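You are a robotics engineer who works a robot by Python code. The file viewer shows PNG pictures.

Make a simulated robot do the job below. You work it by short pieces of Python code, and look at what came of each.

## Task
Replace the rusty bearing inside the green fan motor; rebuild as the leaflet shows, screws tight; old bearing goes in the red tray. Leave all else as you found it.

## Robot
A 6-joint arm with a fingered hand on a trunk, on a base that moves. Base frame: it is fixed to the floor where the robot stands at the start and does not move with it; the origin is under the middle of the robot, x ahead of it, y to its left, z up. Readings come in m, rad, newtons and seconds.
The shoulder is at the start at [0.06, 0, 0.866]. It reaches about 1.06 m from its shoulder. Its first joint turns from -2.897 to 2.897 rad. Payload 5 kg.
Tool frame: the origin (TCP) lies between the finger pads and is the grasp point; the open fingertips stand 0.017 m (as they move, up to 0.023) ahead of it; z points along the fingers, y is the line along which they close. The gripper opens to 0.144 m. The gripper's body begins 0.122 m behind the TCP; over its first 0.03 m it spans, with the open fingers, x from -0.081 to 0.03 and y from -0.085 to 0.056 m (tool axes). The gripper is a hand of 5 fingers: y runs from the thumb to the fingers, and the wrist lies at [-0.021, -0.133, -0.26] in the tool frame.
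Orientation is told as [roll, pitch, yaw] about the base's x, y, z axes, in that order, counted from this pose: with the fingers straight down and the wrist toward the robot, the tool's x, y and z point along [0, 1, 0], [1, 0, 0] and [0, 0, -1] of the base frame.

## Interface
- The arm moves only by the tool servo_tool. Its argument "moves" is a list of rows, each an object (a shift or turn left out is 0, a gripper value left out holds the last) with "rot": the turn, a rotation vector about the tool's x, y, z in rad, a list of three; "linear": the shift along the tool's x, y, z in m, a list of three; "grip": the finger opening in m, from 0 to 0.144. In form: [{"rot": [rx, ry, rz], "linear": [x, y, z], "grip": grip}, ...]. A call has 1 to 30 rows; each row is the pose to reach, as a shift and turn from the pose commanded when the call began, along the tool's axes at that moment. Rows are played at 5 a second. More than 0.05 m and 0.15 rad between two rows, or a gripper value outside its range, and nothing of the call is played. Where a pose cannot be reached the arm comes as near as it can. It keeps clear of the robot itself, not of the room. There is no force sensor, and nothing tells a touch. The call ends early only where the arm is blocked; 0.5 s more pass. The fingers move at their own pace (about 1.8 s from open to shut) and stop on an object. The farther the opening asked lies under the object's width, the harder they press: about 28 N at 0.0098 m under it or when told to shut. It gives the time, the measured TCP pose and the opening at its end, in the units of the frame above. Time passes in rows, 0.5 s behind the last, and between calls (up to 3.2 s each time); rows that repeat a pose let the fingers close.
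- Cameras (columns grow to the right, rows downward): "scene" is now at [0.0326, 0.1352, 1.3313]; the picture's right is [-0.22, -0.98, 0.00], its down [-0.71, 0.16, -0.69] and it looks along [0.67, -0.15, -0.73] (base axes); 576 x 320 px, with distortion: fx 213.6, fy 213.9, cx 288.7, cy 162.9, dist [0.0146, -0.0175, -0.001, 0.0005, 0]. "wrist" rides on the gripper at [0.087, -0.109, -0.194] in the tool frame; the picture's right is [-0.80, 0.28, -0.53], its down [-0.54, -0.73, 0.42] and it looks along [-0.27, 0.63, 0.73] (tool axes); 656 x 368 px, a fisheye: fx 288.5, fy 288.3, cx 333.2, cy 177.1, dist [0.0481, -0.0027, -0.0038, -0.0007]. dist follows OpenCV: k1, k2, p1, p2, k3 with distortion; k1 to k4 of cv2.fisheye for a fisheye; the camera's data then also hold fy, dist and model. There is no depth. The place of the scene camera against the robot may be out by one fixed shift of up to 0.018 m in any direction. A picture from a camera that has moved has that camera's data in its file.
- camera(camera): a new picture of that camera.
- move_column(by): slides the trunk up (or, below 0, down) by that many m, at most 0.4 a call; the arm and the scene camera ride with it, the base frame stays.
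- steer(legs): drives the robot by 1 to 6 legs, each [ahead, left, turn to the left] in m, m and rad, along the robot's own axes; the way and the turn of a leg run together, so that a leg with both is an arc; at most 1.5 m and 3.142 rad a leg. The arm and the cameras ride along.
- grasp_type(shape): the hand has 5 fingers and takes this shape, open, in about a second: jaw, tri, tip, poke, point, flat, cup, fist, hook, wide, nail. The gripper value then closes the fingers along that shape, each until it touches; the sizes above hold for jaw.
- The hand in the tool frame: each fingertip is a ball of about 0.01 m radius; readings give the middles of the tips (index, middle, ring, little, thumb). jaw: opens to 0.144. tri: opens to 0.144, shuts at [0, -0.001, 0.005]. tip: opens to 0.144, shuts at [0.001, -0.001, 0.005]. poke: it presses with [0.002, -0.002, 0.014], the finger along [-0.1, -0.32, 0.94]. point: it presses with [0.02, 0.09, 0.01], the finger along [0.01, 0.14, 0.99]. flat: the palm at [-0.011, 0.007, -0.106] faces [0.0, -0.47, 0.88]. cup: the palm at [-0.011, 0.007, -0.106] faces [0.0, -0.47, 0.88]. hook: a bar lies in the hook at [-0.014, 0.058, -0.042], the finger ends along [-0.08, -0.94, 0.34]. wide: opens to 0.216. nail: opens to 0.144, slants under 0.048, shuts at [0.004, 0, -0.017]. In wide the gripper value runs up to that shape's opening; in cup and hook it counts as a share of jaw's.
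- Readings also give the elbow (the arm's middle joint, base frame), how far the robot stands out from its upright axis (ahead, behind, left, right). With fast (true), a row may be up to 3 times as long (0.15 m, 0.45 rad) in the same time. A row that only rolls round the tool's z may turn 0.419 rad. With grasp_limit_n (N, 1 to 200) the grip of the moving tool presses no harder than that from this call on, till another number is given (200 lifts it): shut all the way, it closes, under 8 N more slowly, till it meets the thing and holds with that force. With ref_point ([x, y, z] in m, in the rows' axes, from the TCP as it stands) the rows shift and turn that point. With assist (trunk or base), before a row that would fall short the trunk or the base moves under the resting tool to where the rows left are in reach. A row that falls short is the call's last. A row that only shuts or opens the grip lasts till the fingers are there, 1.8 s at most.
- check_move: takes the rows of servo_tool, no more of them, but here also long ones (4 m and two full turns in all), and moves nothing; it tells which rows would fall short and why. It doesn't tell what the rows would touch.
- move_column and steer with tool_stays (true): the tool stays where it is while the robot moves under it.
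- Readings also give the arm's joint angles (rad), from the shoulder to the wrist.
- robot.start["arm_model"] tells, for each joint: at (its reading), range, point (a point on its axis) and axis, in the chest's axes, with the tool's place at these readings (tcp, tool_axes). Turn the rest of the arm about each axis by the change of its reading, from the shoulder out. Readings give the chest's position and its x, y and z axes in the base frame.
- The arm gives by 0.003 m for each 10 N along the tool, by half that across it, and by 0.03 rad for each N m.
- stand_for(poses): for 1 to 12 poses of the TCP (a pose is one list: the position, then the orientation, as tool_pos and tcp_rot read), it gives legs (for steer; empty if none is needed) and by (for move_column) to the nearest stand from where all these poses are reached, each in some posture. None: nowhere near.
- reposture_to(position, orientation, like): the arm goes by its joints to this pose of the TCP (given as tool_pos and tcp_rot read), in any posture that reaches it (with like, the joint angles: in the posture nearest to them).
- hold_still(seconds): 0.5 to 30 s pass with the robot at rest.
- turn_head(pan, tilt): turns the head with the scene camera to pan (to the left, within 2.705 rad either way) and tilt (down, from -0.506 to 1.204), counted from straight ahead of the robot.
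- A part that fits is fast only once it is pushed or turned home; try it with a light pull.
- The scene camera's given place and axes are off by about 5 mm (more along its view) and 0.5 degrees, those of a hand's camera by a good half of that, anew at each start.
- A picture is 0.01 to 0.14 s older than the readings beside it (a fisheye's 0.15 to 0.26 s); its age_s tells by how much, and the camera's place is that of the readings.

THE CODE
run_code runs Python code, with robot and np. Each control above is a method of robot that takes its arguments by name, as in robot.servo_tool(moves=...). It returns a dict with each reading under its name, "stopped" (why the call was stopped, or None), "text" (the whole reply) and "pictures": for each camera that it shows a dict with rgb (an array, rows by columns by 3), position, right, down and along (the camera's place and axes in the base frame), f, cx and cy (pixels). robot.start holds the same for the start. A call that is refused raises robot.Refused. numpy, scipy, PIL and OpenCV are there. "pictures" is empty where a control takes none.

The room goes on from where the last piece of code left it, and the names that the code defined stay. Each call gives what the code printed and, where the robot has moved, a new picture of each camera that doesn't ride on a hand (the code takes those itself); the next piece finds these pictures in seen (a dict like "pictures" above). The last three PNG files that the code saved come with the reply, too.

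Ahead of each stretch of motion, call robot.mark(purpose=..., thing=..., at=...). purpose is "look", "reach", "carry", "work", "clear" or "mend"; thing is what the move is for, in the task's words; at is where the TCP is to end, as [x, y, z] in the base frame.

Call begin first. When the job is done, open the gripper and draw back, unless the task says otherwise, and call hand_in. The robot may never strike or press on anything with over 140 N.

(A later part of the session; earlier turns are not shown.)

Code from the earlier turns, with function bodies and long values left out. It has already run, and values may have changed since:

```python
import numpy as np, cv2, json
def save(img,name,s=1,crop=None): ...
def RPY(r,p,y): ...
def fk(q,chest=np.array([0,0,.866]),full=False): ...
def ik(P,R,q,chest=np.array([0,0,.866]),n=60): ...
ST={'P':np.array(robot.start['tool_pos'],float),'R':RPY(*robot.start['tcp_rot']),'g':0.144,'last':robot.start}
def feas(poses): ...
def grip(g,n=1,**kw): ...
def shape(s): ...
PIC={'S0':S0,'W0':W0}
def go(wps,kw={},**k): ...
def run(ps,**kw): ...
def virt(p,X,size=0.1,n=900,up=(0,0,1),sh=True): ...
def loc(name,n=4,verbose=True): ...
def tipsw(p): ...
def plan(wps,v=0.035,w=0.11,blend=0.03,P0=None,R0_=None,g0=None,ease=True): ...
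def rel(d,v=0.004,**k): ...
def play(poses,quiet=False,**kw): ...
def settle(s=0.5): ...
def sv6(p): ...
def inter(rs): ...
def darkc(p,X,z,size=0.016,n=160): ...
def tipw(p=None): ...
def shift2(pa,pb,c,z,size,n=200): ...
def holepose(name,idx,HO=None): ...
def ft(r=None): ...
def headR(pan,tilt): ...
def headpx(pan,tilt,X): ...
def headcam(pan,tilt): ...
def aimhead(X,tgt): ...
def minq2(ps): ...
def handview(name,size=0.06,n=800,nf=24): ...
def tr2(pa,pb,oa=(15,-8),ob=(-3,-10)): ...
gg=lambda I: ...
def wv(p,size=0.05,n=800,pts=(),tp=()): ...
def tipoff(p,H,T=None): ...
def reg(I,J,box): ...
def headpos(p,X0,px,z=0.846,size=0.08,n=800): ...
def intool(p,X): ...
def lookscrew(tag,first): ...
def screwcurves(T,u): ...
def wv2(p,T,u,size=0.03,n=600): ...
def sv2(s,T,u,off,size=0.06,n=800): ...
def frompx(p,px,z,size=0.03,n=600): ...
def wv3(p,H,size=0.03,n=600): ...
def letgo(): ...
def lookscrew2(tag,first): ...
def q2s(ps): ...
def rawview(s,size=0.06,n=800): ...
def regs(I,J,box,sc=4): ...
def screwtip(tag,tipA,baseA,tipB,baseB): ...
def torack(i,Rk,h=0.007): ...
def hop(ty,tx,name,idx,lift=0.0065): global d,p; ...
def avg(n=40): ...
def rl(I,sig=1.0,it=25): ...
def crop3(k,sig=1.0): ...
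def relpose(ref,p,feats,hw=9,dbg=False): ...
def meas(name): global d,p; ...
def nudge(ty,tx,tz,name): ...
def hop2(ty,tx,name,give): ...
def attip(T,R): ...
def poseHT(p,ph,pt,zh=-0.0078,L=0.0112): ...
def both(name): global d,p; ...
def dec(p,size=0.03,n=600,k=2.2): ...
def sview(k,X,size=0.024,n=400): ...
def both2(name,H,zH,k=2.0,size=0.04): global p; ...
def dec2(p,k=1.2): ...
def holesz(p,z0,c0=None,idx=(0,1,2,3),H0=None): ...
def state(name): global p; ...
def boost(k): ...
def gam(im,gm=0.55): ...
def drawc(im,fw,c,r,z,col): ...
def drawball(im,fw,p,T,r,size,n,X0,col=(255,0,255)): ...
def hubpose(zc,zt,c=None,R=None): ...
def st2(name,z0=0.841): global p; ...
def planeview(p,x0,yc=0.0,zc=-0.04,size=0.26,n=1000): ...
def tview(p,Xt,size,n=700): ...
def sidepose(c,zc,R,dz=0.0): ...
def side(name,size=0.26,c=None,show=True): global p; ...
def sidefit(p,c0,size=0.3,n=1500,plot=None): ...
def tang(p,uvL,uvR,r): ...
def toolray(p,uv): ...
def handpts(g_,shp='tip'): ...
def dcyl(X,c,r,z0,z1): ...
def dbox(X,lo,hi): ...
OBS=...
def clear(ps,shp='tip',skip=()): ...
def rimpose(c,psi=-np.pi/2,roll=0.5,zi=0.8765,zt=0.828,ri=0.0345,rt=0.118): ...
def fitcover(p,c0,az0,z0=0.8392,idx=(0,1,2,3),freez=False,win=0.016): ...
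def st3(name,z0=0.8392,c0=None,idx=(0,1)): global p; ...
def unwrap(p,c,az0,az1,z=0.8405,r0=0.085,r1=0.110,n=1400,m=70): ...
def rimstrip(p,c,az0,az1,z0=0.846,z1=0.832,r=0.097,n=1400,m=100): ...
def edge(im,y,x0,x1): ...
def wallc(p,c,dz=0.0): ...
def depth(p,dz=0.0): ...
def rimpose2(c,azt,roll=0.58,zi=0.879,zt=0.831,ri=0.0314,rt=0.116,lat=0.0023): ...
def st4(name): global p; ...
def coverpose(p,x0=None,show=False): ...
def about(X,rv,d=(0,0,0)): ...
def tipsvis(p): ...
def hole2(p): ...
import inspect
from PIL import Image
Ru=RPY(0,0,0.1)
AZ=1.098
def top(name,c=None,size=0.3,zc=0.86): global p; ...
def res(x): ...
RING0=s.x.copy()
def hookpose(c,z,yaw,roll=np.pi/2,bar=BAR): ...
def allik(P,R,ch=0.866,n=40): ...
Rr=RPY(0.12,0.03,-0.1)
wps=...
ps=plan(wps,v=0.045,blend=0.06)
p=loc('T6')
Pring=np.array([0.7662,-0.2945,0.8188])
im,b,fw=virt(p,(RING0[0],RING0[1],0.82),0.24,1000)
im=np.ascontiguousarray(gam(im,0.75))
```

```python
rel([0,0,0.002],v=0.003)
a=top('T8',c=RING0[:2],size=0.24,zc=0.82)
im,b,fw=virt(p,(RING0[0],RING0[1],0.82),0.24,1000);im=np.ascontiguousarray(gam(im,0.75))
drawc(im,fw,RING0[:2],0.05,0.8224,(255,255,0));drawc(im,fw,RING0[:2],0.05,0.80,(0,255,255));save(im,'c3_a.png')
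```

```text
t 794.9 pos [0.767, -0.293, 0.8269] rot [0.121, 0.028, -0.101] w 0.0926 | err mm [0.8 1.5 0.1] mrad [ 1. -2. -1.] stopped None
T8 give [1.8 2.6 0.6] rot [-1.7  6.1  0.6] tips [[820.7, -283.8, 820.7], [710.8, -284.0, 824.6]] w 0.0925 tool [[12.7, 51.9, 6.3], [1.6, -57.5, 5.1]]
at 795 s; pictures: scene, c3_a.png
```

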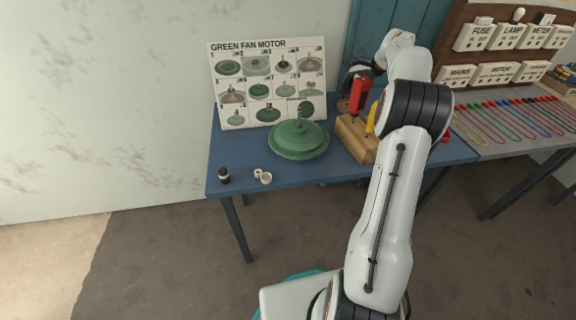

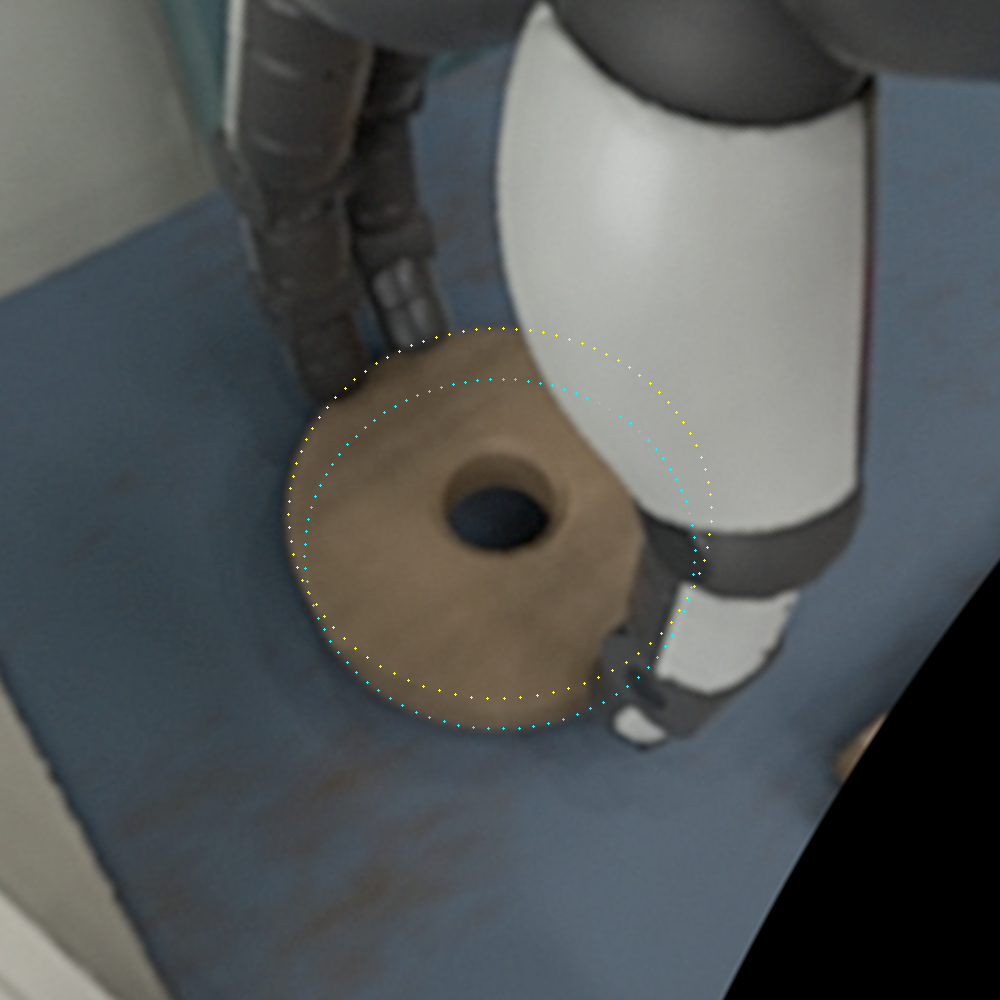

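```python
p=PIC['T5'];
for c0 in [(0.588,-0.024)]:
    x,f=fitcover(p,np.array(c0),AZ,win=0.022);print(x,np.degrees(x[2]),f)
    x,f=fitcover(p,x[:2],x[2]);print(x,np.degrees(x[2]),f)
Cc_=x[:2].copy();AZ=x[2]
for ch in (0.866,0.766,0.966):
  for ym,yr in ((-1.5,-0.3),(-1.7,-0.5)):
    P,R=hookpose(Cc_,0.955,ym);q,e,sv=ik(P,R,[-0.4,0.1,0,2.3,1.5,-1.4,1.35],np.array([0,0,ch]))
    print('ch',ch,ym,yr)
    for c,z,yaw in [(Cc_,0.955,ym),(Cc_,1.08,ym),(Cc_+[0.03,0],1.22,ym),((0.68,-0.16),1.23,(ym+yr)/2),(RING0[:2],1.22,yr),(RING0[:2],1.08,yr),(RING0[:2],0.96,yr)]:
        P,R=hookpose(c,z,yaw);q,e,sv=ik(P,R,q,np.array([0,0,ch]),n=200);_,_,pt,_=fk(q,np.array([0,0,ch]),True)
        print('  ',np.round(c,2),z,round(yaw,2),round(e,4),round(sv,3),np.round(q,2),np.round(pt[5],2))
```

```text
[ 0.5841 -0.0222  1.0957  0.8392] 62.780709538299675 [-0.2  0.2 -0.  -0.1 -0.1 -0.   0.4 -0.1 -0. ]
[ 0.5841 -0.0222  1.0956  0.8392] 62.7710871228734 [-0.2  0.3 -0.1 -0.1 -0.1 -0.1  0.4 -0.1 -0. ]
ch 0.866 -1.5 -0.3
   [ 0.58 -0.02] 0.955 -1.5 0.0 0.101 [-0.39  0.02  0.    2.41  1.49 -1.41  1.36] [0.38 0.13 0.93]
   [ 0.58 -0.02] 1.08 -1.5 0.0 0.105 [-0.39 -0.21  0.    2.28  1.6  -1.24  0.92] [0.38 0.13 1.06]
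   [ 0.61 -0.02] 1.22 -1.5 0.0 0.104 [-0.36 -0.22  0.    1.94  1.76 -1.11  0.48] [0.41 0.13 1.2 ]
   [ 0.68 -0.16] 1.23 -0.9 0.0 0.05 [ 0.39 -0.17  0.    1.86 -1.17 -0.5   2.96] [ 0.42 -0.15  1.21]
   [ 0.77 -0.29] 1.22 -0.3 0.234 0.051 [ 0.73  0.73  0.    0.7  -1.12 -1.62  3.  ] [ 0.56 -0.44  1.2 ]
   [ 0.77 -0.29] 1.08 -0.3 0.1111 0.093 [ 0.72  0.66  0.    1.17 -1.03 -1.62  3.  ] [ 0.55 -0.43  1.06]
   [ 0.77 -0.29] 0.96 -0.3 0.0401 0.104 [ 0.72  0.75  0.    1.31 -0.97 -1.64  3.  ] [ 0.55 -0.43  0.94]
ch 0.866 -1.7 -0.5
   [ 0.58 -0.02] 0.955 -1.7 0.0 0.11 [-0.45  0.14  0.    2.27  1.79 -1.6   1.34] [0.41 0.17 0.93]
   [ 0.58 -0.02] 1.08 -1.7 0.0 0.112 [-0.45 -0.07  0.    2.15  1.84 -1.51  0.97] [0.41 0.17 1.06]
   [ 0.61 -0.02] 1.22 -1.7 0.0 0.117 [-0.42 -0.09  0.    1.81  1.92 -1.42  0.57] [0.44 0.17 1.2 ]
   [ 0.68 -0.16] 1.23 -1.1 0.0 0.017 [ 0.26 -0.19  0.    1.89 -0.56 -0.17  2.21] [ 0.43 -0.1   1.21]
   [ 0.77 -0.29] 1.22 -0.5 0.1535 0.084 [ 0.69  0.48  0.    1.09 -1.2  -1.32  3.  ] [ 0.53 -0.39  1.2 ]
   [ 0.77 -0.29] 1.08 -0.5 0.0444 0.106 [ 0.69  0.5   0.    1.41 -1.03 -1.35  3.  ] [ 0.53 -0.38  1.06]
   [ 0.77 -0.29] 0.96 -0.5 0.0 0.116 [ 0.69  0.62  0.    1.53 -0.91 -1.41  2.91] [ 0.53 -0.38  0.94]
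ch 0.766 -1.5 -0.3
   [ 0.58 -0.02] 0.955 -1.5 0.0 0.104 [-0.39 -0.18  0.    2.31  1.57 -1.26  1.01] [0.38 0.13 0.93]
   [ 0.58 -0.02] 1.08 -1.5 0.0 0.106 [-0.39 -0.29  0.    2.1   1.73 -1.16  0.6 ] [0.38 0.13 1.06]
   [ 0.61 -0.02] 1.22 -1.5 0.0 0.102 [-0.36 -0.2   0.    1.68  1.94 -1.1   0.18] [0.41 0.13 1.2 ]
   [ 0.68 -0.16] 1.23 -0.9 0.486 0.066 [ 0.48 -0.2   0.    1.25  2.86 -0.82 -2.06] [ 0.33 -0.14  1.36]
   [ 0.77 -0.29] 1.22 -0.3 0.8106 0.02 [ 0.41  0.47  0.    0.03  2.86 -2.4  -1.15] [ 0.39 -0.14  1.44]
   [ 0.77 -0.29] 1.08 -0.3 0.8225 0.02 [ 0.32  0.67  0.    0.03  2.86 -2.59 -1.22] [ 0.52 -0.15  1.36]
   [ 0.77 -0.29] 0.96 -0.3 0.8321 0.02 [ 0.28  0.87  0.    0.03  2.86 -2.64 -1.37] [ 0.63 -0.16  1.25]
ch 0.766 -1.7 -0.5
   [ 0.58 -0.02] 0.955 -1.7 0.0 0.112 [-0.45 -0.04  0.    2.18  1.82 -1.52  1.04] [0.41 0.17 0.93]
   [ 0.58 -0.02] 1.08 -1.7 0.0 0.114 [-0.45 -0.16  0.    1.98  1.91 -1.47  0.69] [0.41 0.17 1.06]
   [ 0.61 -0.02] 1.22 -1.7 0.0 0.112 [-0.42 -0.07  0.    1.55  2.01 -1.41  0.3 ] [0.44 0.17 1.2 ]
   [ 0.68 -0.16] 1.23 -1.1 0.302 0.028 [ 0.32 -0.16  0.    1.53  2.86 -0.29 -2.09] [ 0.42 -0.12  1.25]
   [ 0.77 -0.29] 1.22 -0.5 0.7624 0.02 [ 0.45  0.54  0.    0.03  2.86 -2.31 -1.23] [ 0.43 -0.18  1.41]
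   [ 0.77 -0.29] 1.08 -0.5 0.7696 0.02 [ 0.35  0.78  0.    0.03  2.86 -2.47 -1.37] [ 0.58 -0.19  1.3 ]
   [ 0.77 -0.29] 0.96 -0.5 0.7955 0.021 [ 0.31  0.99  0.    0.03  2.86 -2.54 -1.51] [ 0.68 -0.19  1.18]
ch 0.966 -1.5 -0.3
   [ 0.58 -0.02] 0.955 -1.5 0.0 0.098 [-0.39  0.3   0.    2.42  1.49 -1.6   1.69] [0.38 0.13 0.93]
   [ 0.58 -0.02] 1.08 -1.5 0.0 0.101 [-0.39 -0.04  0.    2.39  1.51 -1.37  1.27] [0.38 0.13 1.06]
   [ 0.61 -0.02] 1.22 -1.5 0.0 0.106 [-0.36 -0.17  0.    2.14  1.61 -1.17  0.8 ] [0.41 0.13 1.2 ]
   [ 0.68 -0.16] 1.23 -0.9 0.0 0.062 [ 0.39 -0.12  0.    2.07 -0.72 -0.64  2.54] [ 0.42 -0.15  1.21]
   [ 0.77 -0.29] 1.22 -0.3 0.1395 0.086 [ 0.72  0.65  0.    1.08 -1.05 -1.61  3.  ] [ 0.55 -0.43  1.2 ]
   [ 0.77 -0.29] 1.08 -0.3 0.0507 0.103 [ 0.72  0.73  0.    1.29 -0.98 -1.64  3.  ] [ 0.55 -0.43  1.06]
   [ 0.77 -0.29] 0.96 -0.3 0.0 0.106 [ 0.72  0.9   0.    1.33 -0.93 -1.67  2.98] [ 0.55 -0.43  0.94]
ch 0.966 -1.7 -0.5
   [ 0.58 -0.02] 0.955 -1.7 0.0 0.111 [-0.45  0.38  0.    2.28  1.78 -1.7   1.63] [0.41 0.17 0.93]
   [ 0.58 -0.02] 1.08 -1.7 0.0 0.111 [-0.45  0.08  0.    2.25  1.79 -1.58  1.27] [0.41 0.17 1.06]
   [ 0.61 -0.02] 1.22 -1.7 0.0 0.117 [-0.42 -0.04  0.    2.01  1.84 -1.45  0.84] [0.44 0.17 1.2 ]
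   [ 0.68 -0.16] 1.23 -1.1 0.0 0.042 [ 0.26 -0.15  0.    2.09 -0.12 -0.44  1.9 ] [ 0.43 -0.1   1.21]
   [ 0.77 -0.29] 1.22 -0.5 0.0721 0.102 [ 0.69  0.48  0.    1.34 -1.07 -1.33  3.  ] [ 0.53 -0.38  1.2 ]
   [ 0.77 -0.29] 1.08 -0.5 0.0 0.115 [ 0.69  0.6   0.    1.51 -0.92 -1.4   2.95] [ 0.53 -0.38  1.06]
   [ 0.77 -0.29] 0.96 -0.5 0.0 0.119 [ 0.69  0.78  0.    1.54 -0.82 -1.47  2.76] [ 0.53 -0.38  0.94]
at 795 s; pictures: none, as the robot has not moved
```

```python
src=inspect.getsource(OBS['leaf']);print(src[-400:])
CH=np.array([0,0,1.066])
qa=np.array(ST['last']['joint angles'])
Ph_,Rh_=hookpose(Cc_,1.10,-1.5);qb,e,sv=ik(Ph_,Rh_,[-0.4,0.1,0,2.3,1.5,-1.4,1.35],CH);print(np.round(qb,2),e)
pp=[]
for u in np.linspace(0,1,13):
    q=qa+(qb-qa)*u;P,R,pt,_=fk(q,CH,True);pp.append((P,R,0.12));print(round(u,2),np.round(P,2),np.round(R[:,2],2),np.round(pt[6],2))
clear(pp,'tri')
```

```text
[-0.39  0.17  0.    2.43  1.48 -1.51  1.55] 3.47406561285515e-08
0.0 [ 0.77 -0.29  1.03] [-0.02  0.12 -0.99] [ 0.68 -0.33  1.23]
0.08 [ 0.8  -0.24  1.03] [ 0.09  0.19 -0.98] [ 0.69 -0.28  1.22]
0.17 [ 0.83 -0.19  1.03] [ 0.2   0.25 -0.95] [ 0.7  -0.23  1.2 ]
0.25 [ 0.86 -0.14  1.03] [ 0.32  0.31 -0.89] [ 0.7  -0.18  1.19]
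0.33 [ 0.87 -0.1   1.03] [ 0.44  0.35 -0.83] [ 0.7  -0.13  1.17]
0.42 [ 0.87 -0.06  1.04] [ 0.56  0.37 -0.74] [ 0.68 -0.09  1.16]
0.5 [ 0.86 -0.04  1.04] [ 0.67  0.37 -0.65] [ 0.66 -0.05  1.15]
0.58 [ 0.85 -0.02  1.05] [ 0.76  0.34 -0.55] [ 0.64 -0.01  1.13]
0.67 [ 0.82 -0.    1.05] [ 0.85  0.29 -0.45] [0.6  0.02 1.12]
0.75 [0.78 0.01 1.06] [ 0.91  0.23 -0.34] [0.57 0.05 1.11]
0.83 [0.74 0.01 1.07] [ 0.96  0.16 -0.23] [0.53 0.07 1.1 ]
0.92 [0.7  0.01 1.08] [ 0.99  0.11 -0.12] [0.48 0.08 1.09]
1.0 [0.65 0.02 1.1 ] [1.   0.07 0.  ] [0.44 0.09 1.08]
leaf -86 mm@4 [12, 70, 5]
at 795 s; pictures: none, as the robot has not moved
```

```python
def simj(qa,qb,ch,g=0.12,show=False):
    pp=[]
    for u in np.linspace(0,1,17):
        q=qa+(qb-qa)*u;P,R,pt,_=fk(q,ch,True);pp.append((P,R,g))
        if show: print(round(u,2),np.round(P,2),np.round(R[:,2],2),np.round(pt[6],2))
    clear(pp,'tri');return pp
for Ps_,Rs_ in [((0.58,-0.05,1.12),RPY(0,0,0)),((0.62,-0.06,1.10),RPY(0,-0.5,-0.1)),((0.62,-0.04,1.12),RPY(0.3,-0.6,-0.2))]:
    q1,e,sv=ik(np.array(Ps_),Rs_,qa,CH,n=200);print(Ps_,np.round(q1,2),e,sv);pp=simj(q1,qb,CH);print('max x',max(p_[0][0] for p_ in pp),'min z',min(p_[0][2] for p_ in pp))
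```

```text
(0.58, -0.05, 1.12) [ 0.18 -0.16  0.    1.92 -0.07  0.87 -0.49] 6.368815165996872e-07 0.087086236963539
leaf 35 mm@0 [-21, -133, -260]
max x 0.7274915002339127 min z 1.0954121784018183
(0.62, -0.06, 1.1) [ 0.18 -0.28  0.    2.33  2.14  0.1  -2.23] 8.696451833283573e-06 0.009810623619302376
shaft 7 mm@9 [0, -70, 4]; leaf 35 mm@0 [-21, -133, -260]
max x 0.6464588159378002 min z 0.9789689278639162
(0.62, -0.04, 1.12) [ 0.28 -0.29  0.    2.39  2.04  0.44 -2.14] 5.204375394405123e-07 0.04233609786221256
shaft 14 mm@10 [0, -70, -7]; leaf 35 mm@0 [-21, -133, -260]
max x 0.6464588159378002 min z 0.9614546802474797
at 795 s; pictures: none, as the robot has not moved
```

```python
robot.mark(purpose='clear',thing='wooden ring (stator stand)',at=[0.766,-0.293,1.04])
play([(ST['P'],ST['R'],0.118)]*2+[(ST['P']+[0,0,0.008],ST['R'],0.12)],quiet=True)
r=robot.move_column(by=0.2);ST['last']=r;print(r['text']);ST['P']=ST['P']+np.array([0,0,0.2])
robot.mark(purpose='reach',thing='stator shaft with the cover',at=list(Ph_))
ps=plan([(np.array([0.69,-0.19,1.10]),RPY(0.06,0,-0.05),0.12),(np.array([0.58,-0.05,1.12]),RPY(0,0,0),0.12)],v=0.045,blend=0.06);print(feas(ps));clear(ps,'tri')
```

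```text
t: 800.3
tool_pos: [0.7671, -0.2931, 1.0365]
tcp_rot: [0.12, 0.029, -0.097]
gripper_width: 0.1232
shape: tri
fingertips: [[0.0119, 0.0703, 0.0071], [-0.0119, 0.0701, 0.006], [-0.0351, -0.01, -0.0789], [-0.0522, -0.0128, -0.088], [0.0, -0.0707, 0.0052]]
joint angles: [0.524, 0.674, 0.0, 1.038, 0.127, 1.087, -0.845]
elbow: [0.2758, -0.1251, 1.3176]
trunk travel left (down, up): [-0.476, 0.114]
robot x, y, heading: [0.0023, 0.0025, -0.002]
stands out: [0.871, 0.319, 0.319, 0.398]
chest position: [0.0027, -0.0009, 1.0649]
chest axes: [[1.0, 0.0, -0.0015], [0.0, 1.0, 0.0006], [0.0015, -0.0006, 1.0]]
head pan, tilt: [-0.222, 0.815]
(np.float64(9.76088652573542e-06), np.float64(0.08105178546588186), np.float64(0.1395216430113364), array([ 0.1809, -0.1661,  0.    ,  1.9298, -0.0681,  0.8691, -0.4912]))
leaf 35 mm@0 [-21, -133, -260]
at 800 s; pictures: scene
```

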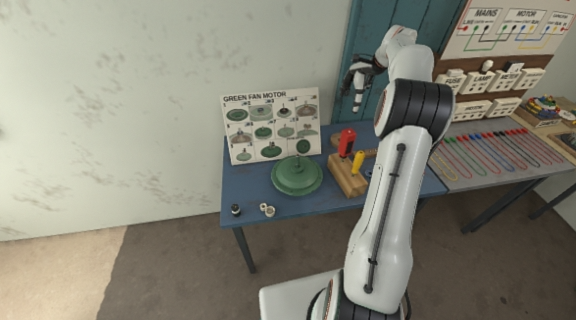

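```python
run(ps)
r=robot.reposture_to(position=[float(v) for v in Ph_],orientation=[np.pi/2,0.0,-1.5],like=[float(v) for v in qb]);ST['last']=r;ST['P']=Ph_.copy();ST['R']=Rh_.copy();print(r['text'])
r=shape('hook');ST['last']=r;print(r['text'])
settle();p=loc('U1');Image.fromarray(p['rgb']).resize((1312,736),Image.LANCZOS).save('c3_w.png')
r=robot.camera(camera='scene');save(r['pictures']['scene']['rgb'],'c3_s.png',5,(170,60,420,240))
```

```text
t 803.5 pos [0.5802, -0.047, 1.1228] rot [0.005, -0.002, -0.002] w 0.1232 | err mm [0.2 3.  2.8] mrad [ 5. -2. -2.] stopped None
t: 808.2
tool_pos: [0.6472, 0.0178, 1.1002]
tcp_rot: [1.567, -0.001, -1.5]
gripper_width: 0.1232
shape: tri
fingertips: [[0.0119, 0.0703, 0.0071], [-0.0119, 0.0701, 0.006], [-0.0351, -0.01, -0.0789], [-0.0522, -0.0128, -0.088], [0.0, -0.0707, 0.0052]]
joint angles: [-0.394, 0.157, 0.0, 2.431, 1.484, -1.506, 1.534]
elbow: [0.1461, 0.0345, 1.4083]
trunk travel left (down, up): [-0.476, 0.114]
robot x, y, heading: [0.0023, 0.0025, -0.002]
stands out: [0.671, 0.319, 0.319, 0.319]
chest position: [0.0008, -0.0004, 1.0656]
chest axes: [[1.0, 0.0, -0.0007], [0.0, 1.0, -0.0006], [0.0007, 0.0006, 1.0]]
head pan, tilt: [-0.222, 0.815]
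t 809.8 pos [0.6472, 0.0178, 1.1002] rot [1.567, 0.001, -1.5] w 0.0398 | err mm [0.7 0.4 0.2] mrad [1. 4. 0.] stopped None
[[0.0125, 0.05, -0.0212], [-0.0141, 0.053, -0.0142], [-0.04, 0.0454, -0.0222], [-0.0664, 0.0341, -0.0428], [0.07, 0.07, -0.0588]]
t: 809.8
tool_pos: [0.6472, 0.0178, 1.1002]
tcp_rot: [1.567, 0.001, -1.5]
gripper_width: 0.0398
shape: hook
fingertips: [[0.0125, 0.05, -0.0212], [-0.0141, 0.053, -0.0142], [-0.04, 0.0454, -0.0222], [-0.0664, 0.0341, -0.0428], [0.07, 0.07, -0.0588]]
joint angles: [-0.394, 0.157, 0.0, 2.431, 1.482, -1.504, 1.534]
elbow: [0.1461, 0.0345, 1.4083]
trunk travel left (down, up): [-0.476, 0.114]
robot x, y, heading: [0.0023, 0.0025, -0.002]
stands out: [0.648, 0.319, 0.319, 0.319]
chest position: [0.0008, -0.0004, 1.0656]
chest axes: [[1.0, 0.0, -0.0007], [0.0, 1.0, -0.0006], [0.0007, 0.0006, 1.0]]
head pan, tilt: [-0.222, 0.815]
U1 0 pose [0.6474 0.0177 1.0995] [ 1.5669 -0.0012 -1.5004] vs cmd [ 0.9  0.3 -0.5] [-1.5  3.8 -0.4]
at 810 s; pictures: scene, c3_w.png, c3_s.png
```

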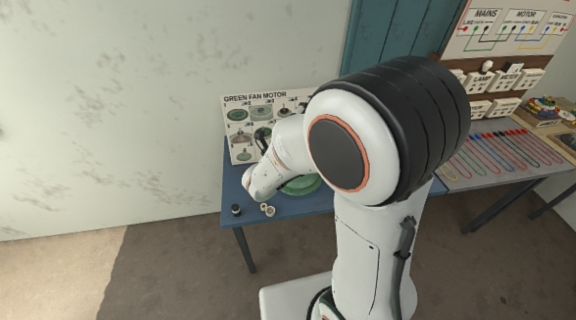

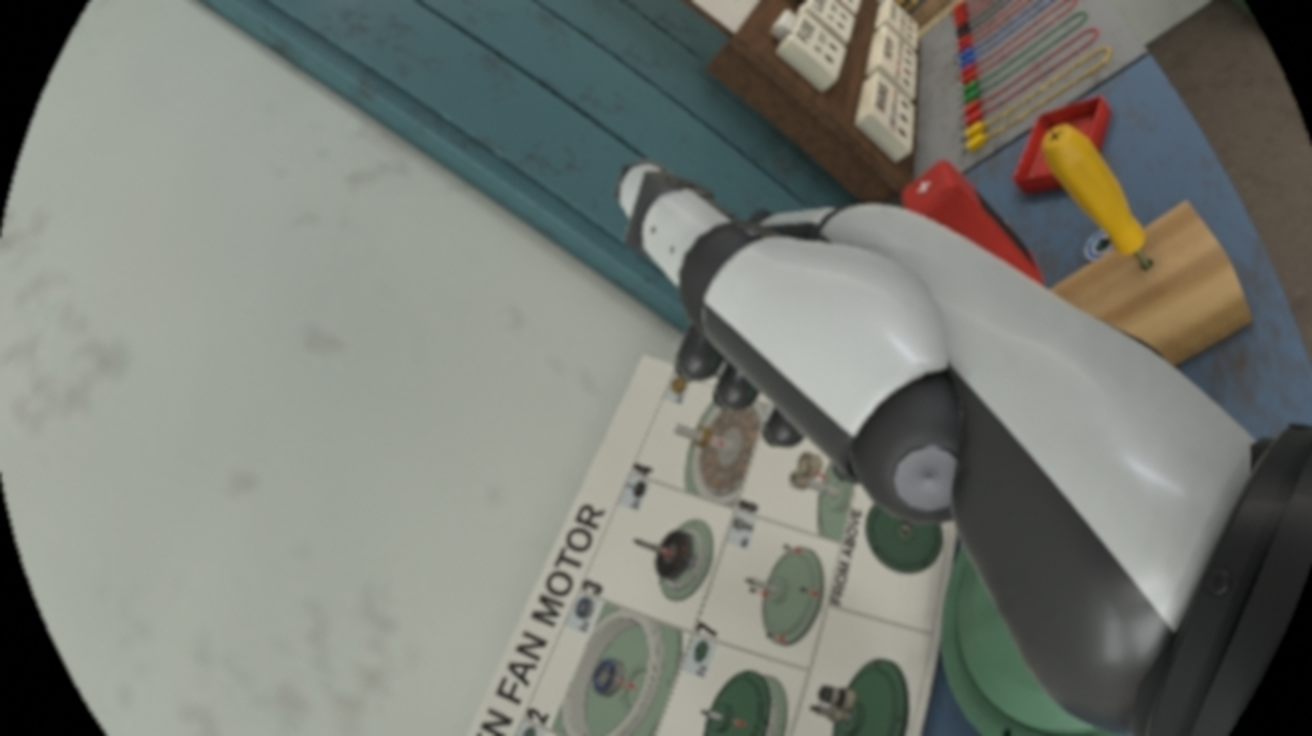

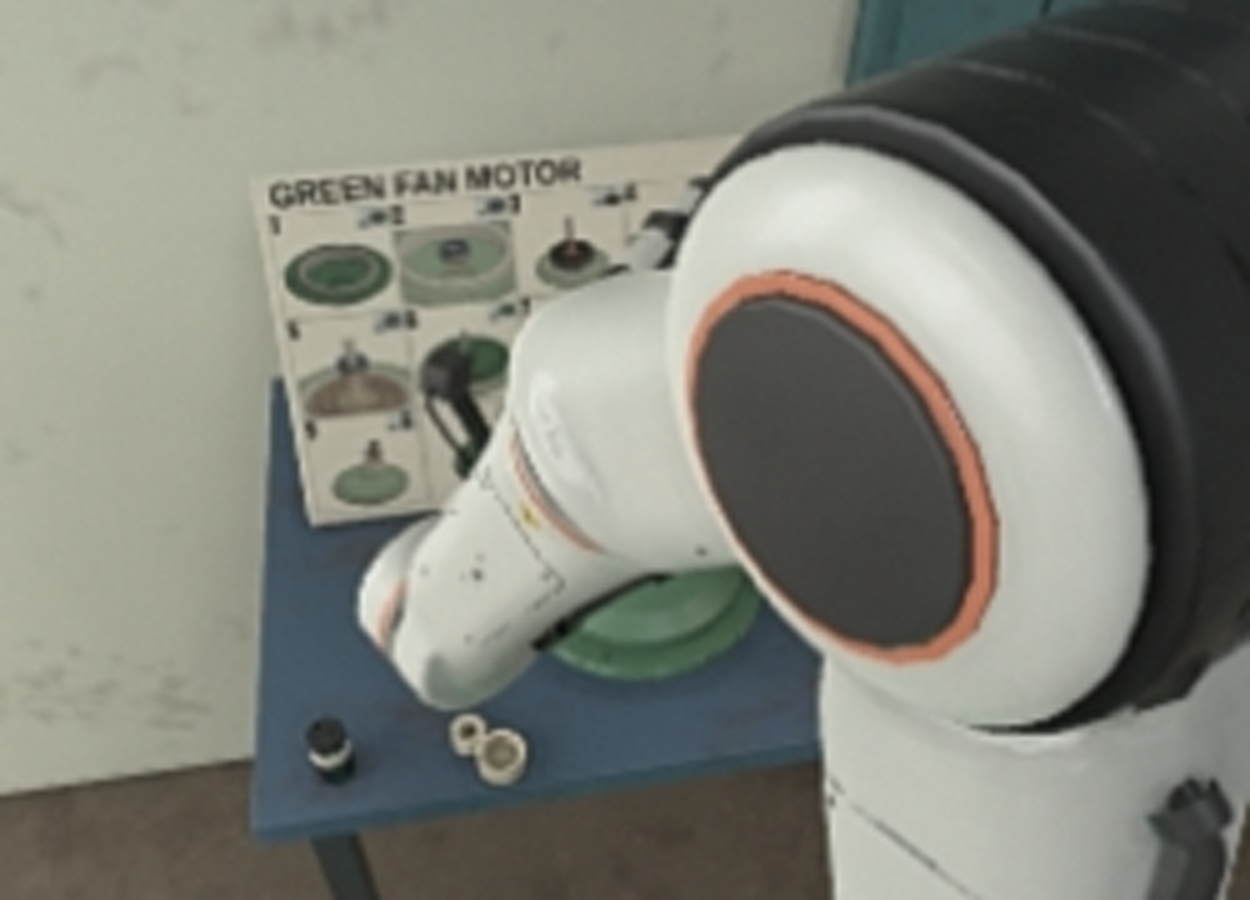

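```python
ST['g']=0.144
robot.mark(purpose='look',thing='hook grip for the stator shaft',at=list(ST['P']))
HK={}
for g_ in (0.07,0.0):
    r=grip(g_,1);HK[g_]=np.array(r['fingertips']);print(g_,r['gripper_width'],np.round(HK[g_]*1000,1).tolist())
settle();p=loc('U2');print(np.round(p['tips']*1000,1).tolist());Image.fromarray(p['rgb']).resize((1312,736),Image.LANCZOS).save('c3_w.png')
```

```text
t 813.6 pos [0.6473, 0.0178, 1.1003] rot [1.567, -0.001, -1.5] w 0.0222 | err mm [0.8 0.4 0.3] mrad [-1.  4. -0.] stopped None
0.07 0.0222 [[10.7, 16.8, -46.7], [-15.5, 18.3, -37.7], [-39.0, 12.5, -44.2], [-63.5, 12.1, -57.1], [55.3, 75.0, -62.2]]
t 819.1 pos [0.6473, 0.0178, 1.1003] rot [1.567, -0.001, -1.5] w 0.0125 | err mm [0.8 0.4 0.3] mrad [-1.  4. -0.] stopped None
0.0 0.0125 [[9.5, 3.4, -61.2], [-13.4, 0.7, -56.0], [-38.1, 1.8, -60.2], [-63.3, 8.6, -61.4], [55.3, 75.0, -62.2]]
U2 0 pose [0.6474 0.0177 1.0995] [ 1.5669 -0.0012 -1.5004] vs cmd [ 0.9  0.3 -0.5] [-1.5  3.8 -0.4]
[[11.1, 2.9, -63.2], [-14.4, 0.7, -58.1], [-38.4, 0.2, -62.1], [-63.3, 8.6, -61.4], [55.3, 75.0, -62.2]]
at 821 s; pictures: scene, c3_w.png
```

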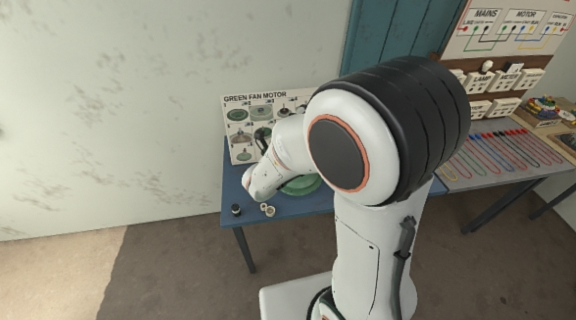

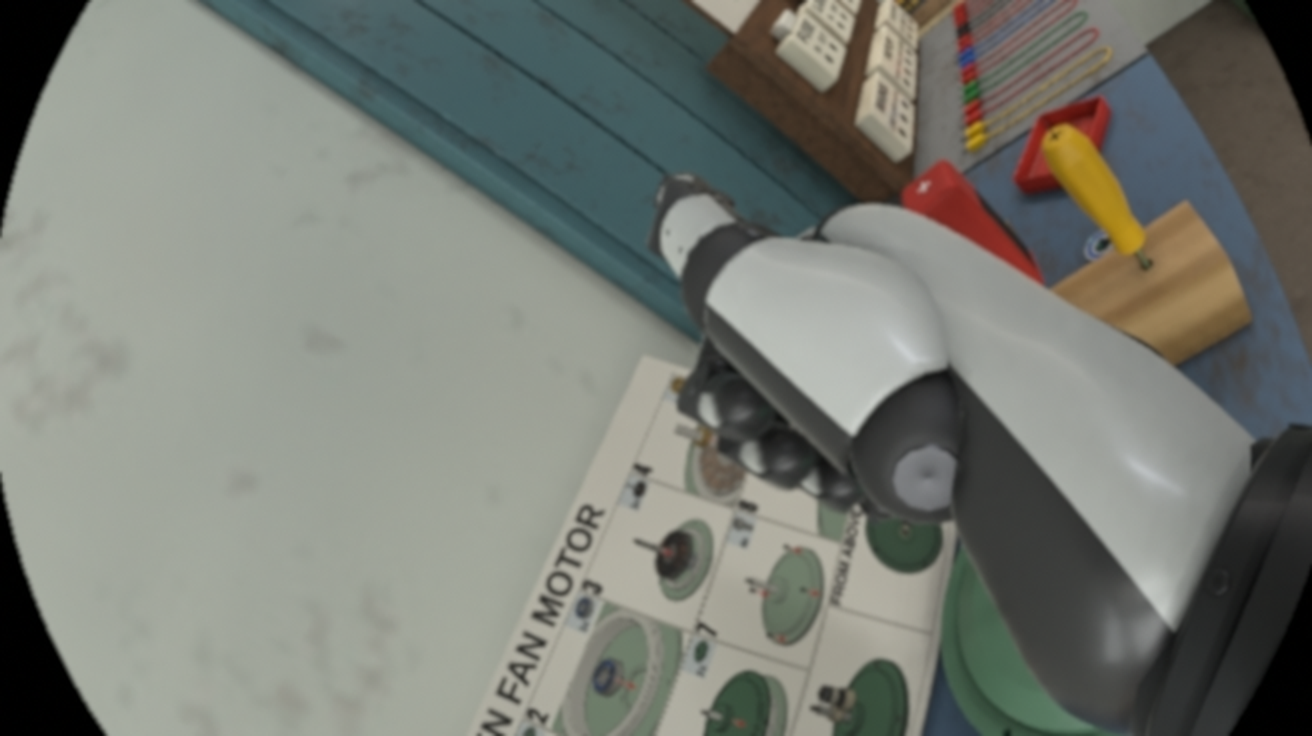

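```python
r=settle(1.5);print(r['gripper_width'],np.round(np.array(r['fingertips'])*1000,1).tolist())
p=loc('U3');X=p['pose'][0]+p['pose'][1]@np.array([-0.02,0.02,-0.06])
im,b,fw=virt(p,X,0.16,1000);save(gam(im,0.55),'c3_a.png')
```

```text
0.0067 [[11.2, 3.1, -76.8], [-14.9, 0.1, -73.9], [-38.5, 1.4, -74.7], [-63.3, 8.6, -61.4], [55.3, 75.0, -62.2]]
U3 0 pose [0.6474 0.0177 1.0995] [ 1.5669 -0.0012 -1.5004] vs cmd [ 0.9  0.3 -0.5] [-1.5  3.8 -0.4]
at 826 s; pictures: scene, c3_a.png
```

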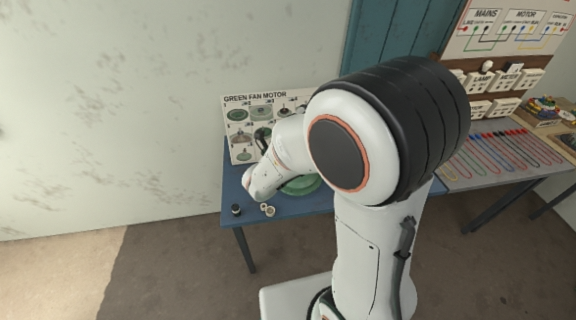

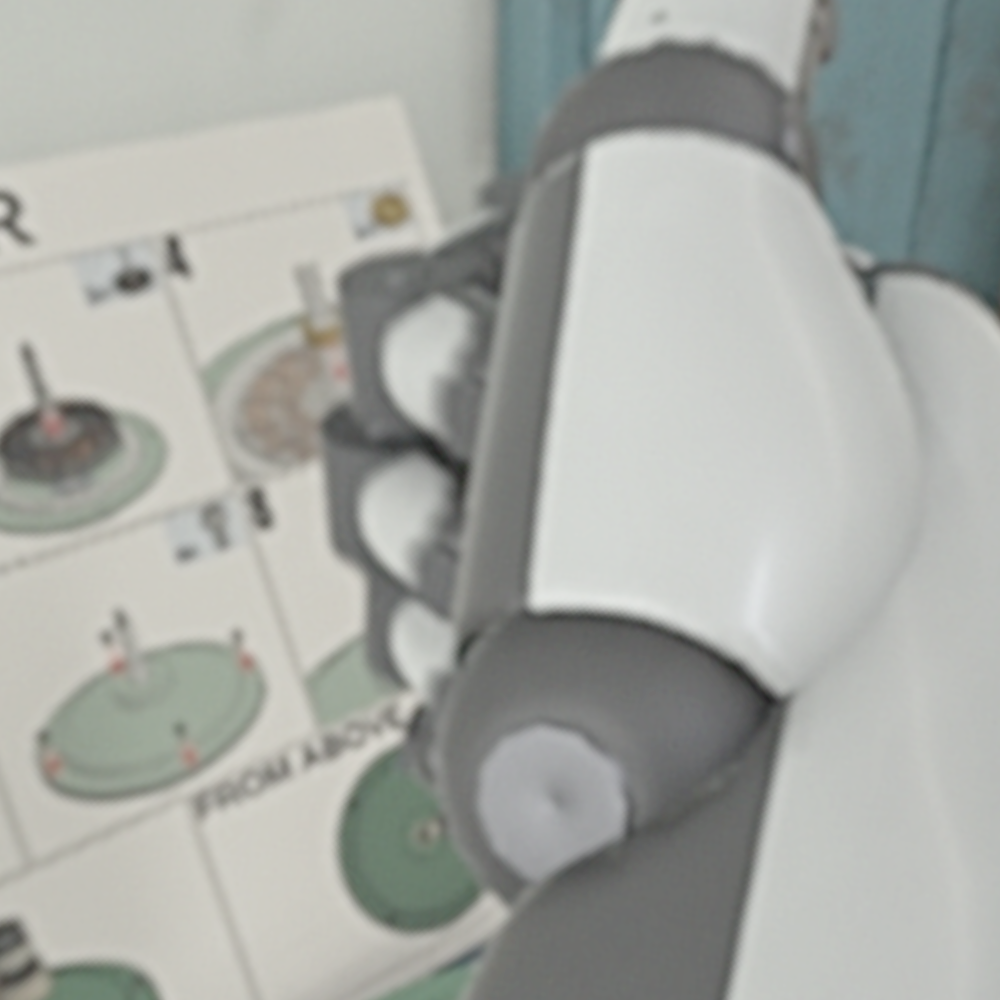

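```python
CH=np.array(ST['last']['chest position'])
def shaftpose(c,z,yaw,roll=1.35,d=0.006):
    R=RPY(roll,0,yaw);return np.array([c[0],c[1],z])-R@np.array([0,-0.001,d]),R
for ym,yr in ((-1.8,-0.6),(-1.9,-0.45)):
    q=np.array(ST['last']['joint angles']);print(ym,yr)
    for c,z,yaw in [(Cc_,1.05,ym),(Cc_,0.92,ym),(Cc_,1.05,ym),(Cc_+[0.03,0],1.17,ym+0.1),((0.65,-0.09),1.18,ym*.7+yr*.3),((0.68,-0.16),1.18,(ym+yr)/2),((0.73,-0.23),1.18,ym*.3+yr*.7),(RING0[:2]-[0,0.01],1.16,yr-0.15),(RING0[:2]-[0,0.005],1.04,yr),(RING0[:2]-[0,0.005],0.92,yr)]:
        P,R=shaftpose(c,z,yaw);q,e,sv=ik(P,R,q,CH,n=200);_,_,pt,_=fk(q,CH,True)
        print('  ',np.round(c,2),z,round(yaw,2),round(e,4),round(sv,3),np.round(q,2),np.round(pt[5],2),end=' ');clear([(P,R,0.012)],'tri',skip=('leaf',))
```

```text
-1.8 -0.6
   [ 0.58 -0.02] 1.05 -1.8 0.0 0.108 [-0.51  0.13  0.    2.44  2.   -1.59  1.33] [0.36 0.17 1.09] 
   [ 0.58 -0.02] 0.92 -1.8 0.0 0.114 [-0.51  0.54  0.    2.39  1.93 -1.63  1.71] [0.36 0.17 0.96] shaft -2 mm@0 [0, -16, 4]; dome 16 mm@0 [-56, 8, -69]; flange 31 mm@0 [-56, 35, -68]
   [ 0.58 -0.02] 1.05 -1.8 0.0 0.108 [-0.51  0.13  0.    2.44  2.   -1.59  1.33] [0.36 0.17 1.09] 
   [ 0.61 -0.02] 1.17 -1.7 0.0 0.106 [-0.44 -0.14  0.    2.36  1.91 -1.41  0.89] [0.37 0.14 1.21] 
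   [ 0.65 -0.09] 1.18 -1.44 0.0 0.066 [-0.02 -0.25  0.    2.43  1.2  -0.77  0.86] [0.37 0.01 1.22] 
   [ 0.68 -0.16] 1.18 -1.2 0.0 0.049 [ 0.39 -0.13  0.    2.32 -0.1  -0.52  1.76] [ 0.39 -0.13  1.22] 
   [ 0.73 -0.23] 1.18 -0.96 0.0 0.076 [ 0.63  0.17  0.    1.97 -0.86 -0.77  2.48] [ 0.44 -0.27  1.22] 
   [ 0.77 -0.3 ] 1.16 -0.75 0.0 0.097 [ 0.76  0.52  0.    1.54 -1.13 -1.07  2.82] [ 0.49 -0.41  1.2 ] 
   [ 0.77 -0.3 ] 1.04 -0.6 0.0 0.104 [ 0.78  0.78  0.    1.43 -1.07 -1.27  2.73] [ 0.51 -0.44  1.08] 
   [ 0.77 -0.3 ] 0.92 -0.6 0.0 0.104 [ 0.78  0.99  0.    1.39 -0.97 -1.31  2.55] [ 0.51 -0.44  0.96] 
-1.9 -0.45
   [ 0.58 -0.02] 1.05 -1.9 0.0 0.115 [-0.54  0.19  0.    2.36  2.14 -1.68  1.34] [0.38 0.19 1.09] 
   [ 0.58 -0.02] 0.92 -1.9 0.0 0.123 [-0.54  0.57  0.    2.31  2.08 -1.66  1.67] [0.38 0.19 0.96] shaft -2 mm@0 [0, -16, 4]; dome 16 mm@0 [-56, 8, -69]; flange 31 mm@0 [-56, 35, -68]
   [ 0.58 -0.02] 1.05 -1.9 0.0 0.115 [-0.54  0.19  0.    2.36  2.14 -1.68  1.34] [0.38 0.19 1.09] 
   [ 0.61 -0.02] 1.17 -1.8 0.0 0.111 [-0.47 -0.07  0.    2.28  2.04 -1.55  0.94] [0.39 0.17 1.21] 
   [ 0.65 -0.09] 1.18 -1.46 0.0 0.069 [-0.05 -0.24  0.    2.42  1.26 -0.81  0.84] [0.37 0.01 1.22] 
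   [ 0.68 -0.16] 1.18 -1.18 0.0 0.05 [ 0.41 -0.12  0.    2.31 -0.19 -0.53  1.84] [ 0.38 -0.14  1.22] 
   [ 0.73 -0.23] 1.18 -0.89 0.0 0.084 [ 0.66  0.21  0.    1.92 -0.95 -0.86  2.58] [ 0.44 -0.29  1.22] 
   [ 0.77 -0.3 ] 1.16 -0.6 0.0 0.099 [ 0.78  0.63  0.    1.35 -1.2  -1.26  2.98] [ 0.51 -0.45  1.2 ] 
   [ 0.77 -0.3 ] 1.04 -0.45 0.0 0.094 [ 0.79  0.89  0.    1.22 -1.15 -1.43  2.9 ] [ 0.53 -0.48  1.08] 
   [ 0.77 -0.3 ] 0.92 -0.45 0.0 0.091 [ 0.79  1.1   0.    1.17 -1.09 -1.44  2.74] [ 0.53 -0.48  0.96]
at 826 s; pictures: none, as the robot has not moved
```

```python
r=shape('tri');ST['last']=r;ST['g']=0.144
Psh,Rsh=shaftpose(Cc_,0.919,-1.8,roll=1.42)
robot.mark(purpose='reach',thing='stator shaft with the cover',at=list(Psh))
ps=plan([(Psh+np.array([0,0,0.10]),Rsh,0.07),(Psh+np.array([0,0,0.03]),Rsh,0.04)],v=0.03);clear(ps,'tri',skip=('leaf',));clear([(Psh,Rsh,0.03)],'tri',skip=('leaf',))
run(ps,grasp_limit_n=200);settle();p=loc('U4');Image.fromarray(p['rgb']).resize((1312,736),Image.LANCZOS).save('c3_w.png')
im,b,fw=virt(p,(Cc_[0],Cc_[1],0.88),0.3,1200);im=np.ascontiguousarray(gam(im,0.7))
drawc(im,fw,Cc_,0.0265,0.8817,(255,255,0));drawc(im,fw,Cc_,0.006,0.944,(255,0,255));drawc(im,fw,Cc_,0.1074,0.8392,(0,255,255));save(im,'c3_a.png')
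```

```text
t 827.4 pos [0.6473, 0.0177, 1.1002] rot [1.565, -0.001, -1.502] w 0.1341 | err mm [0.8 0.3 0.2] mrad [-1.  6. -2.] stopped None
[[0.0122, 0.0789, 0.0054], [-0.0117, 0.078, 0.0061], [-0.0351, -0.0085, -0.0773], [-0.0525, -0.0099, -0.083], [0.0075, -0.0752, 0.0053]]
shaft 12 mm@8 [0, -30, 4]; dome 34 mm@8 [-56, 8, -69]
shaft 7 mm@0 [0, -26, 4]; dome 10 mm@0 [-56, 8, -69]; flange 24 mm@0 [-56, 35, -68]
t 830.2 pos [0.5773, -0.02, 0.95] rot [1.418, 0.0, -1.797] w 0.0395 | err mm [-0.8  1.8  0.1] mrad [0. 2. 3.] stopped None
U4 34 pose [ 0.5797 -0.0195  0.9486] [ 1.4169  0.001  -1.7953] vs cmd [ 1.6  2.3 -1.3] [1.7 2.8 4.7]
at 831 s; pictures: scene, c3_w.png, c3_a.png
```

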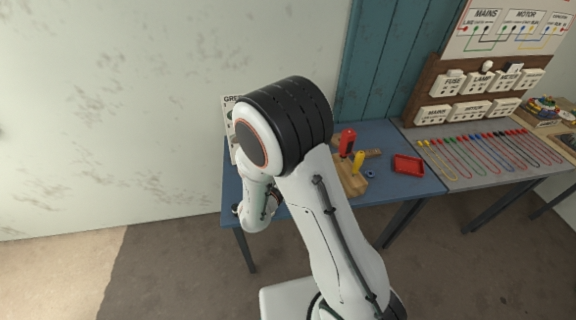

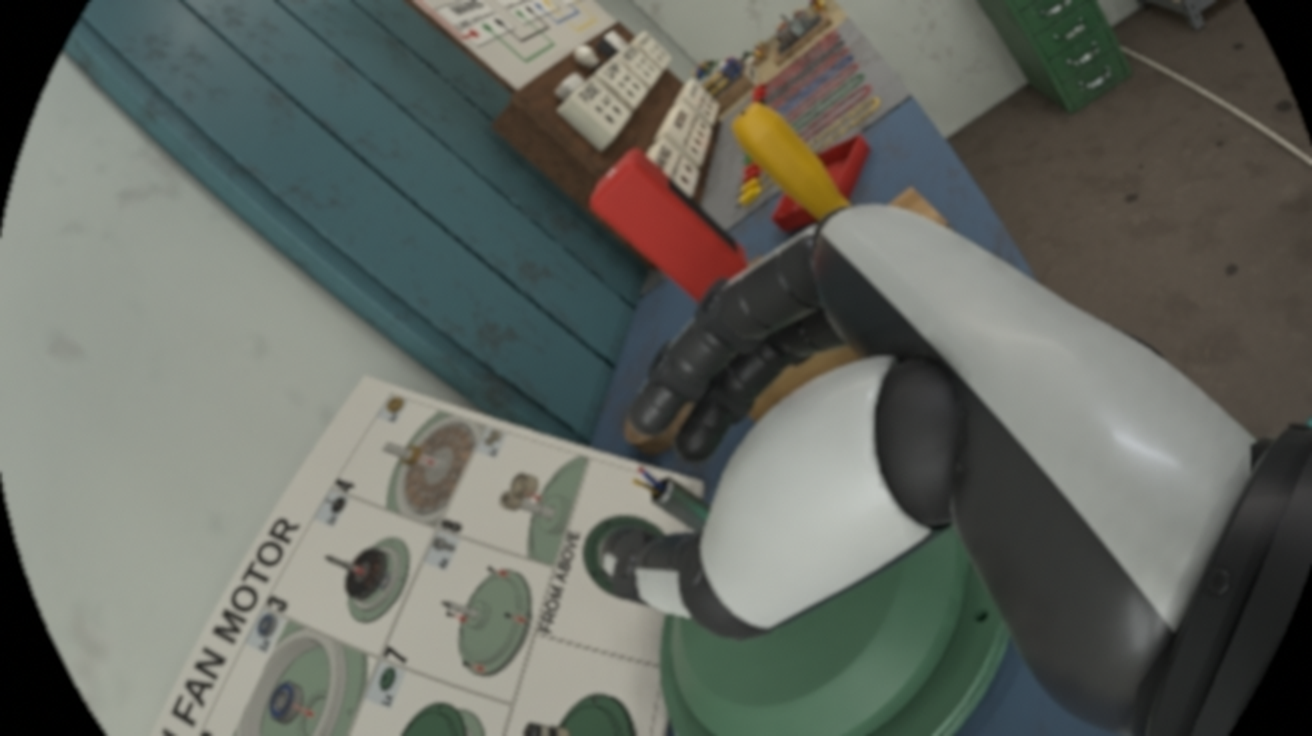

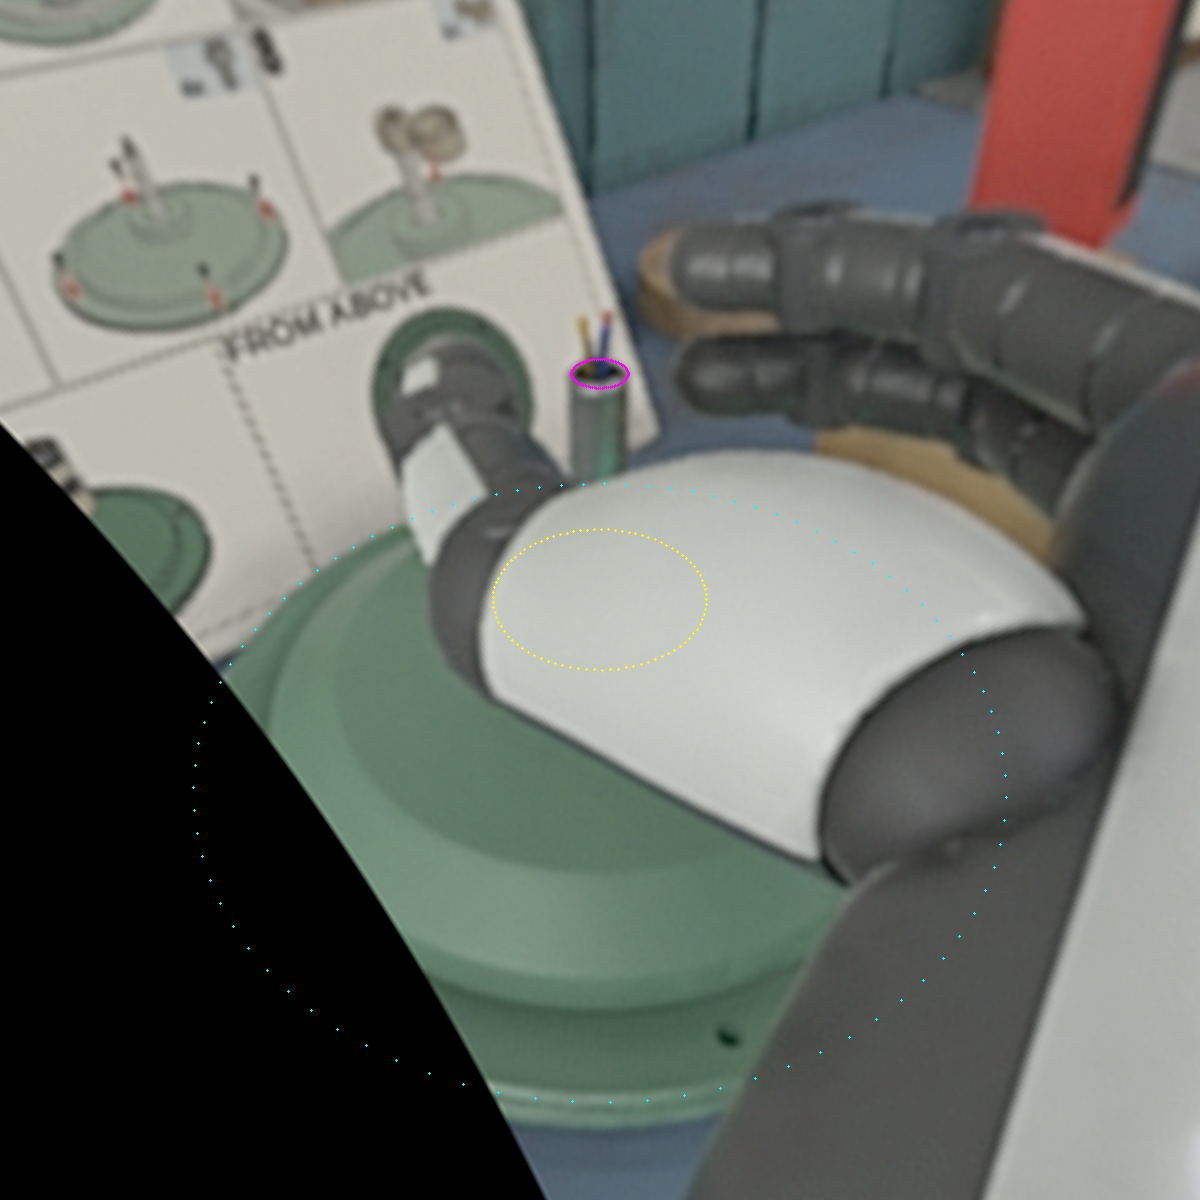

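```python
def shaftrel(p,c,az,zc=0.8392,ztop=0.944,k=1):
    h0=np.r_[c+0.097*np.array([np.cos(az+k*np.pi/2),np.sin(az+k*np.pi/2)]),zc]
    h=darkc(p,h0,zc,0.02);return h,np.round((h-h0)*1000,1)
print(shaftrel(p,Cc_,AZ))
im,b,fw=virt(p,(Cc_[0],Cc_[1],0.935),0.06,900);im=np.ascontiguousarray(gam(im,0.7));drawc(im,fw,Cc_,0.006,0.944,(255,0,255));drawc(im,fw,Cc_,0.006,0.925,(255,0,255));save(im,'c3_a.png')
print(intool(p,np.r_[Cc_,0.949]), np.round(p['tips']*1000,1)[[0,1,4]].tolist())
```

```text
(array([0.4977, 0.0229, 0.8392]), array([-0.2,  0.7,  0. ]))
[0.0011 0.0017 0.0048] [[11.6, 29.9, 6.1], [-13.9, 31.0, 4.1], [0.6, -32.3, 4.4]]
at 831 s; pictures: c3_a.png
```

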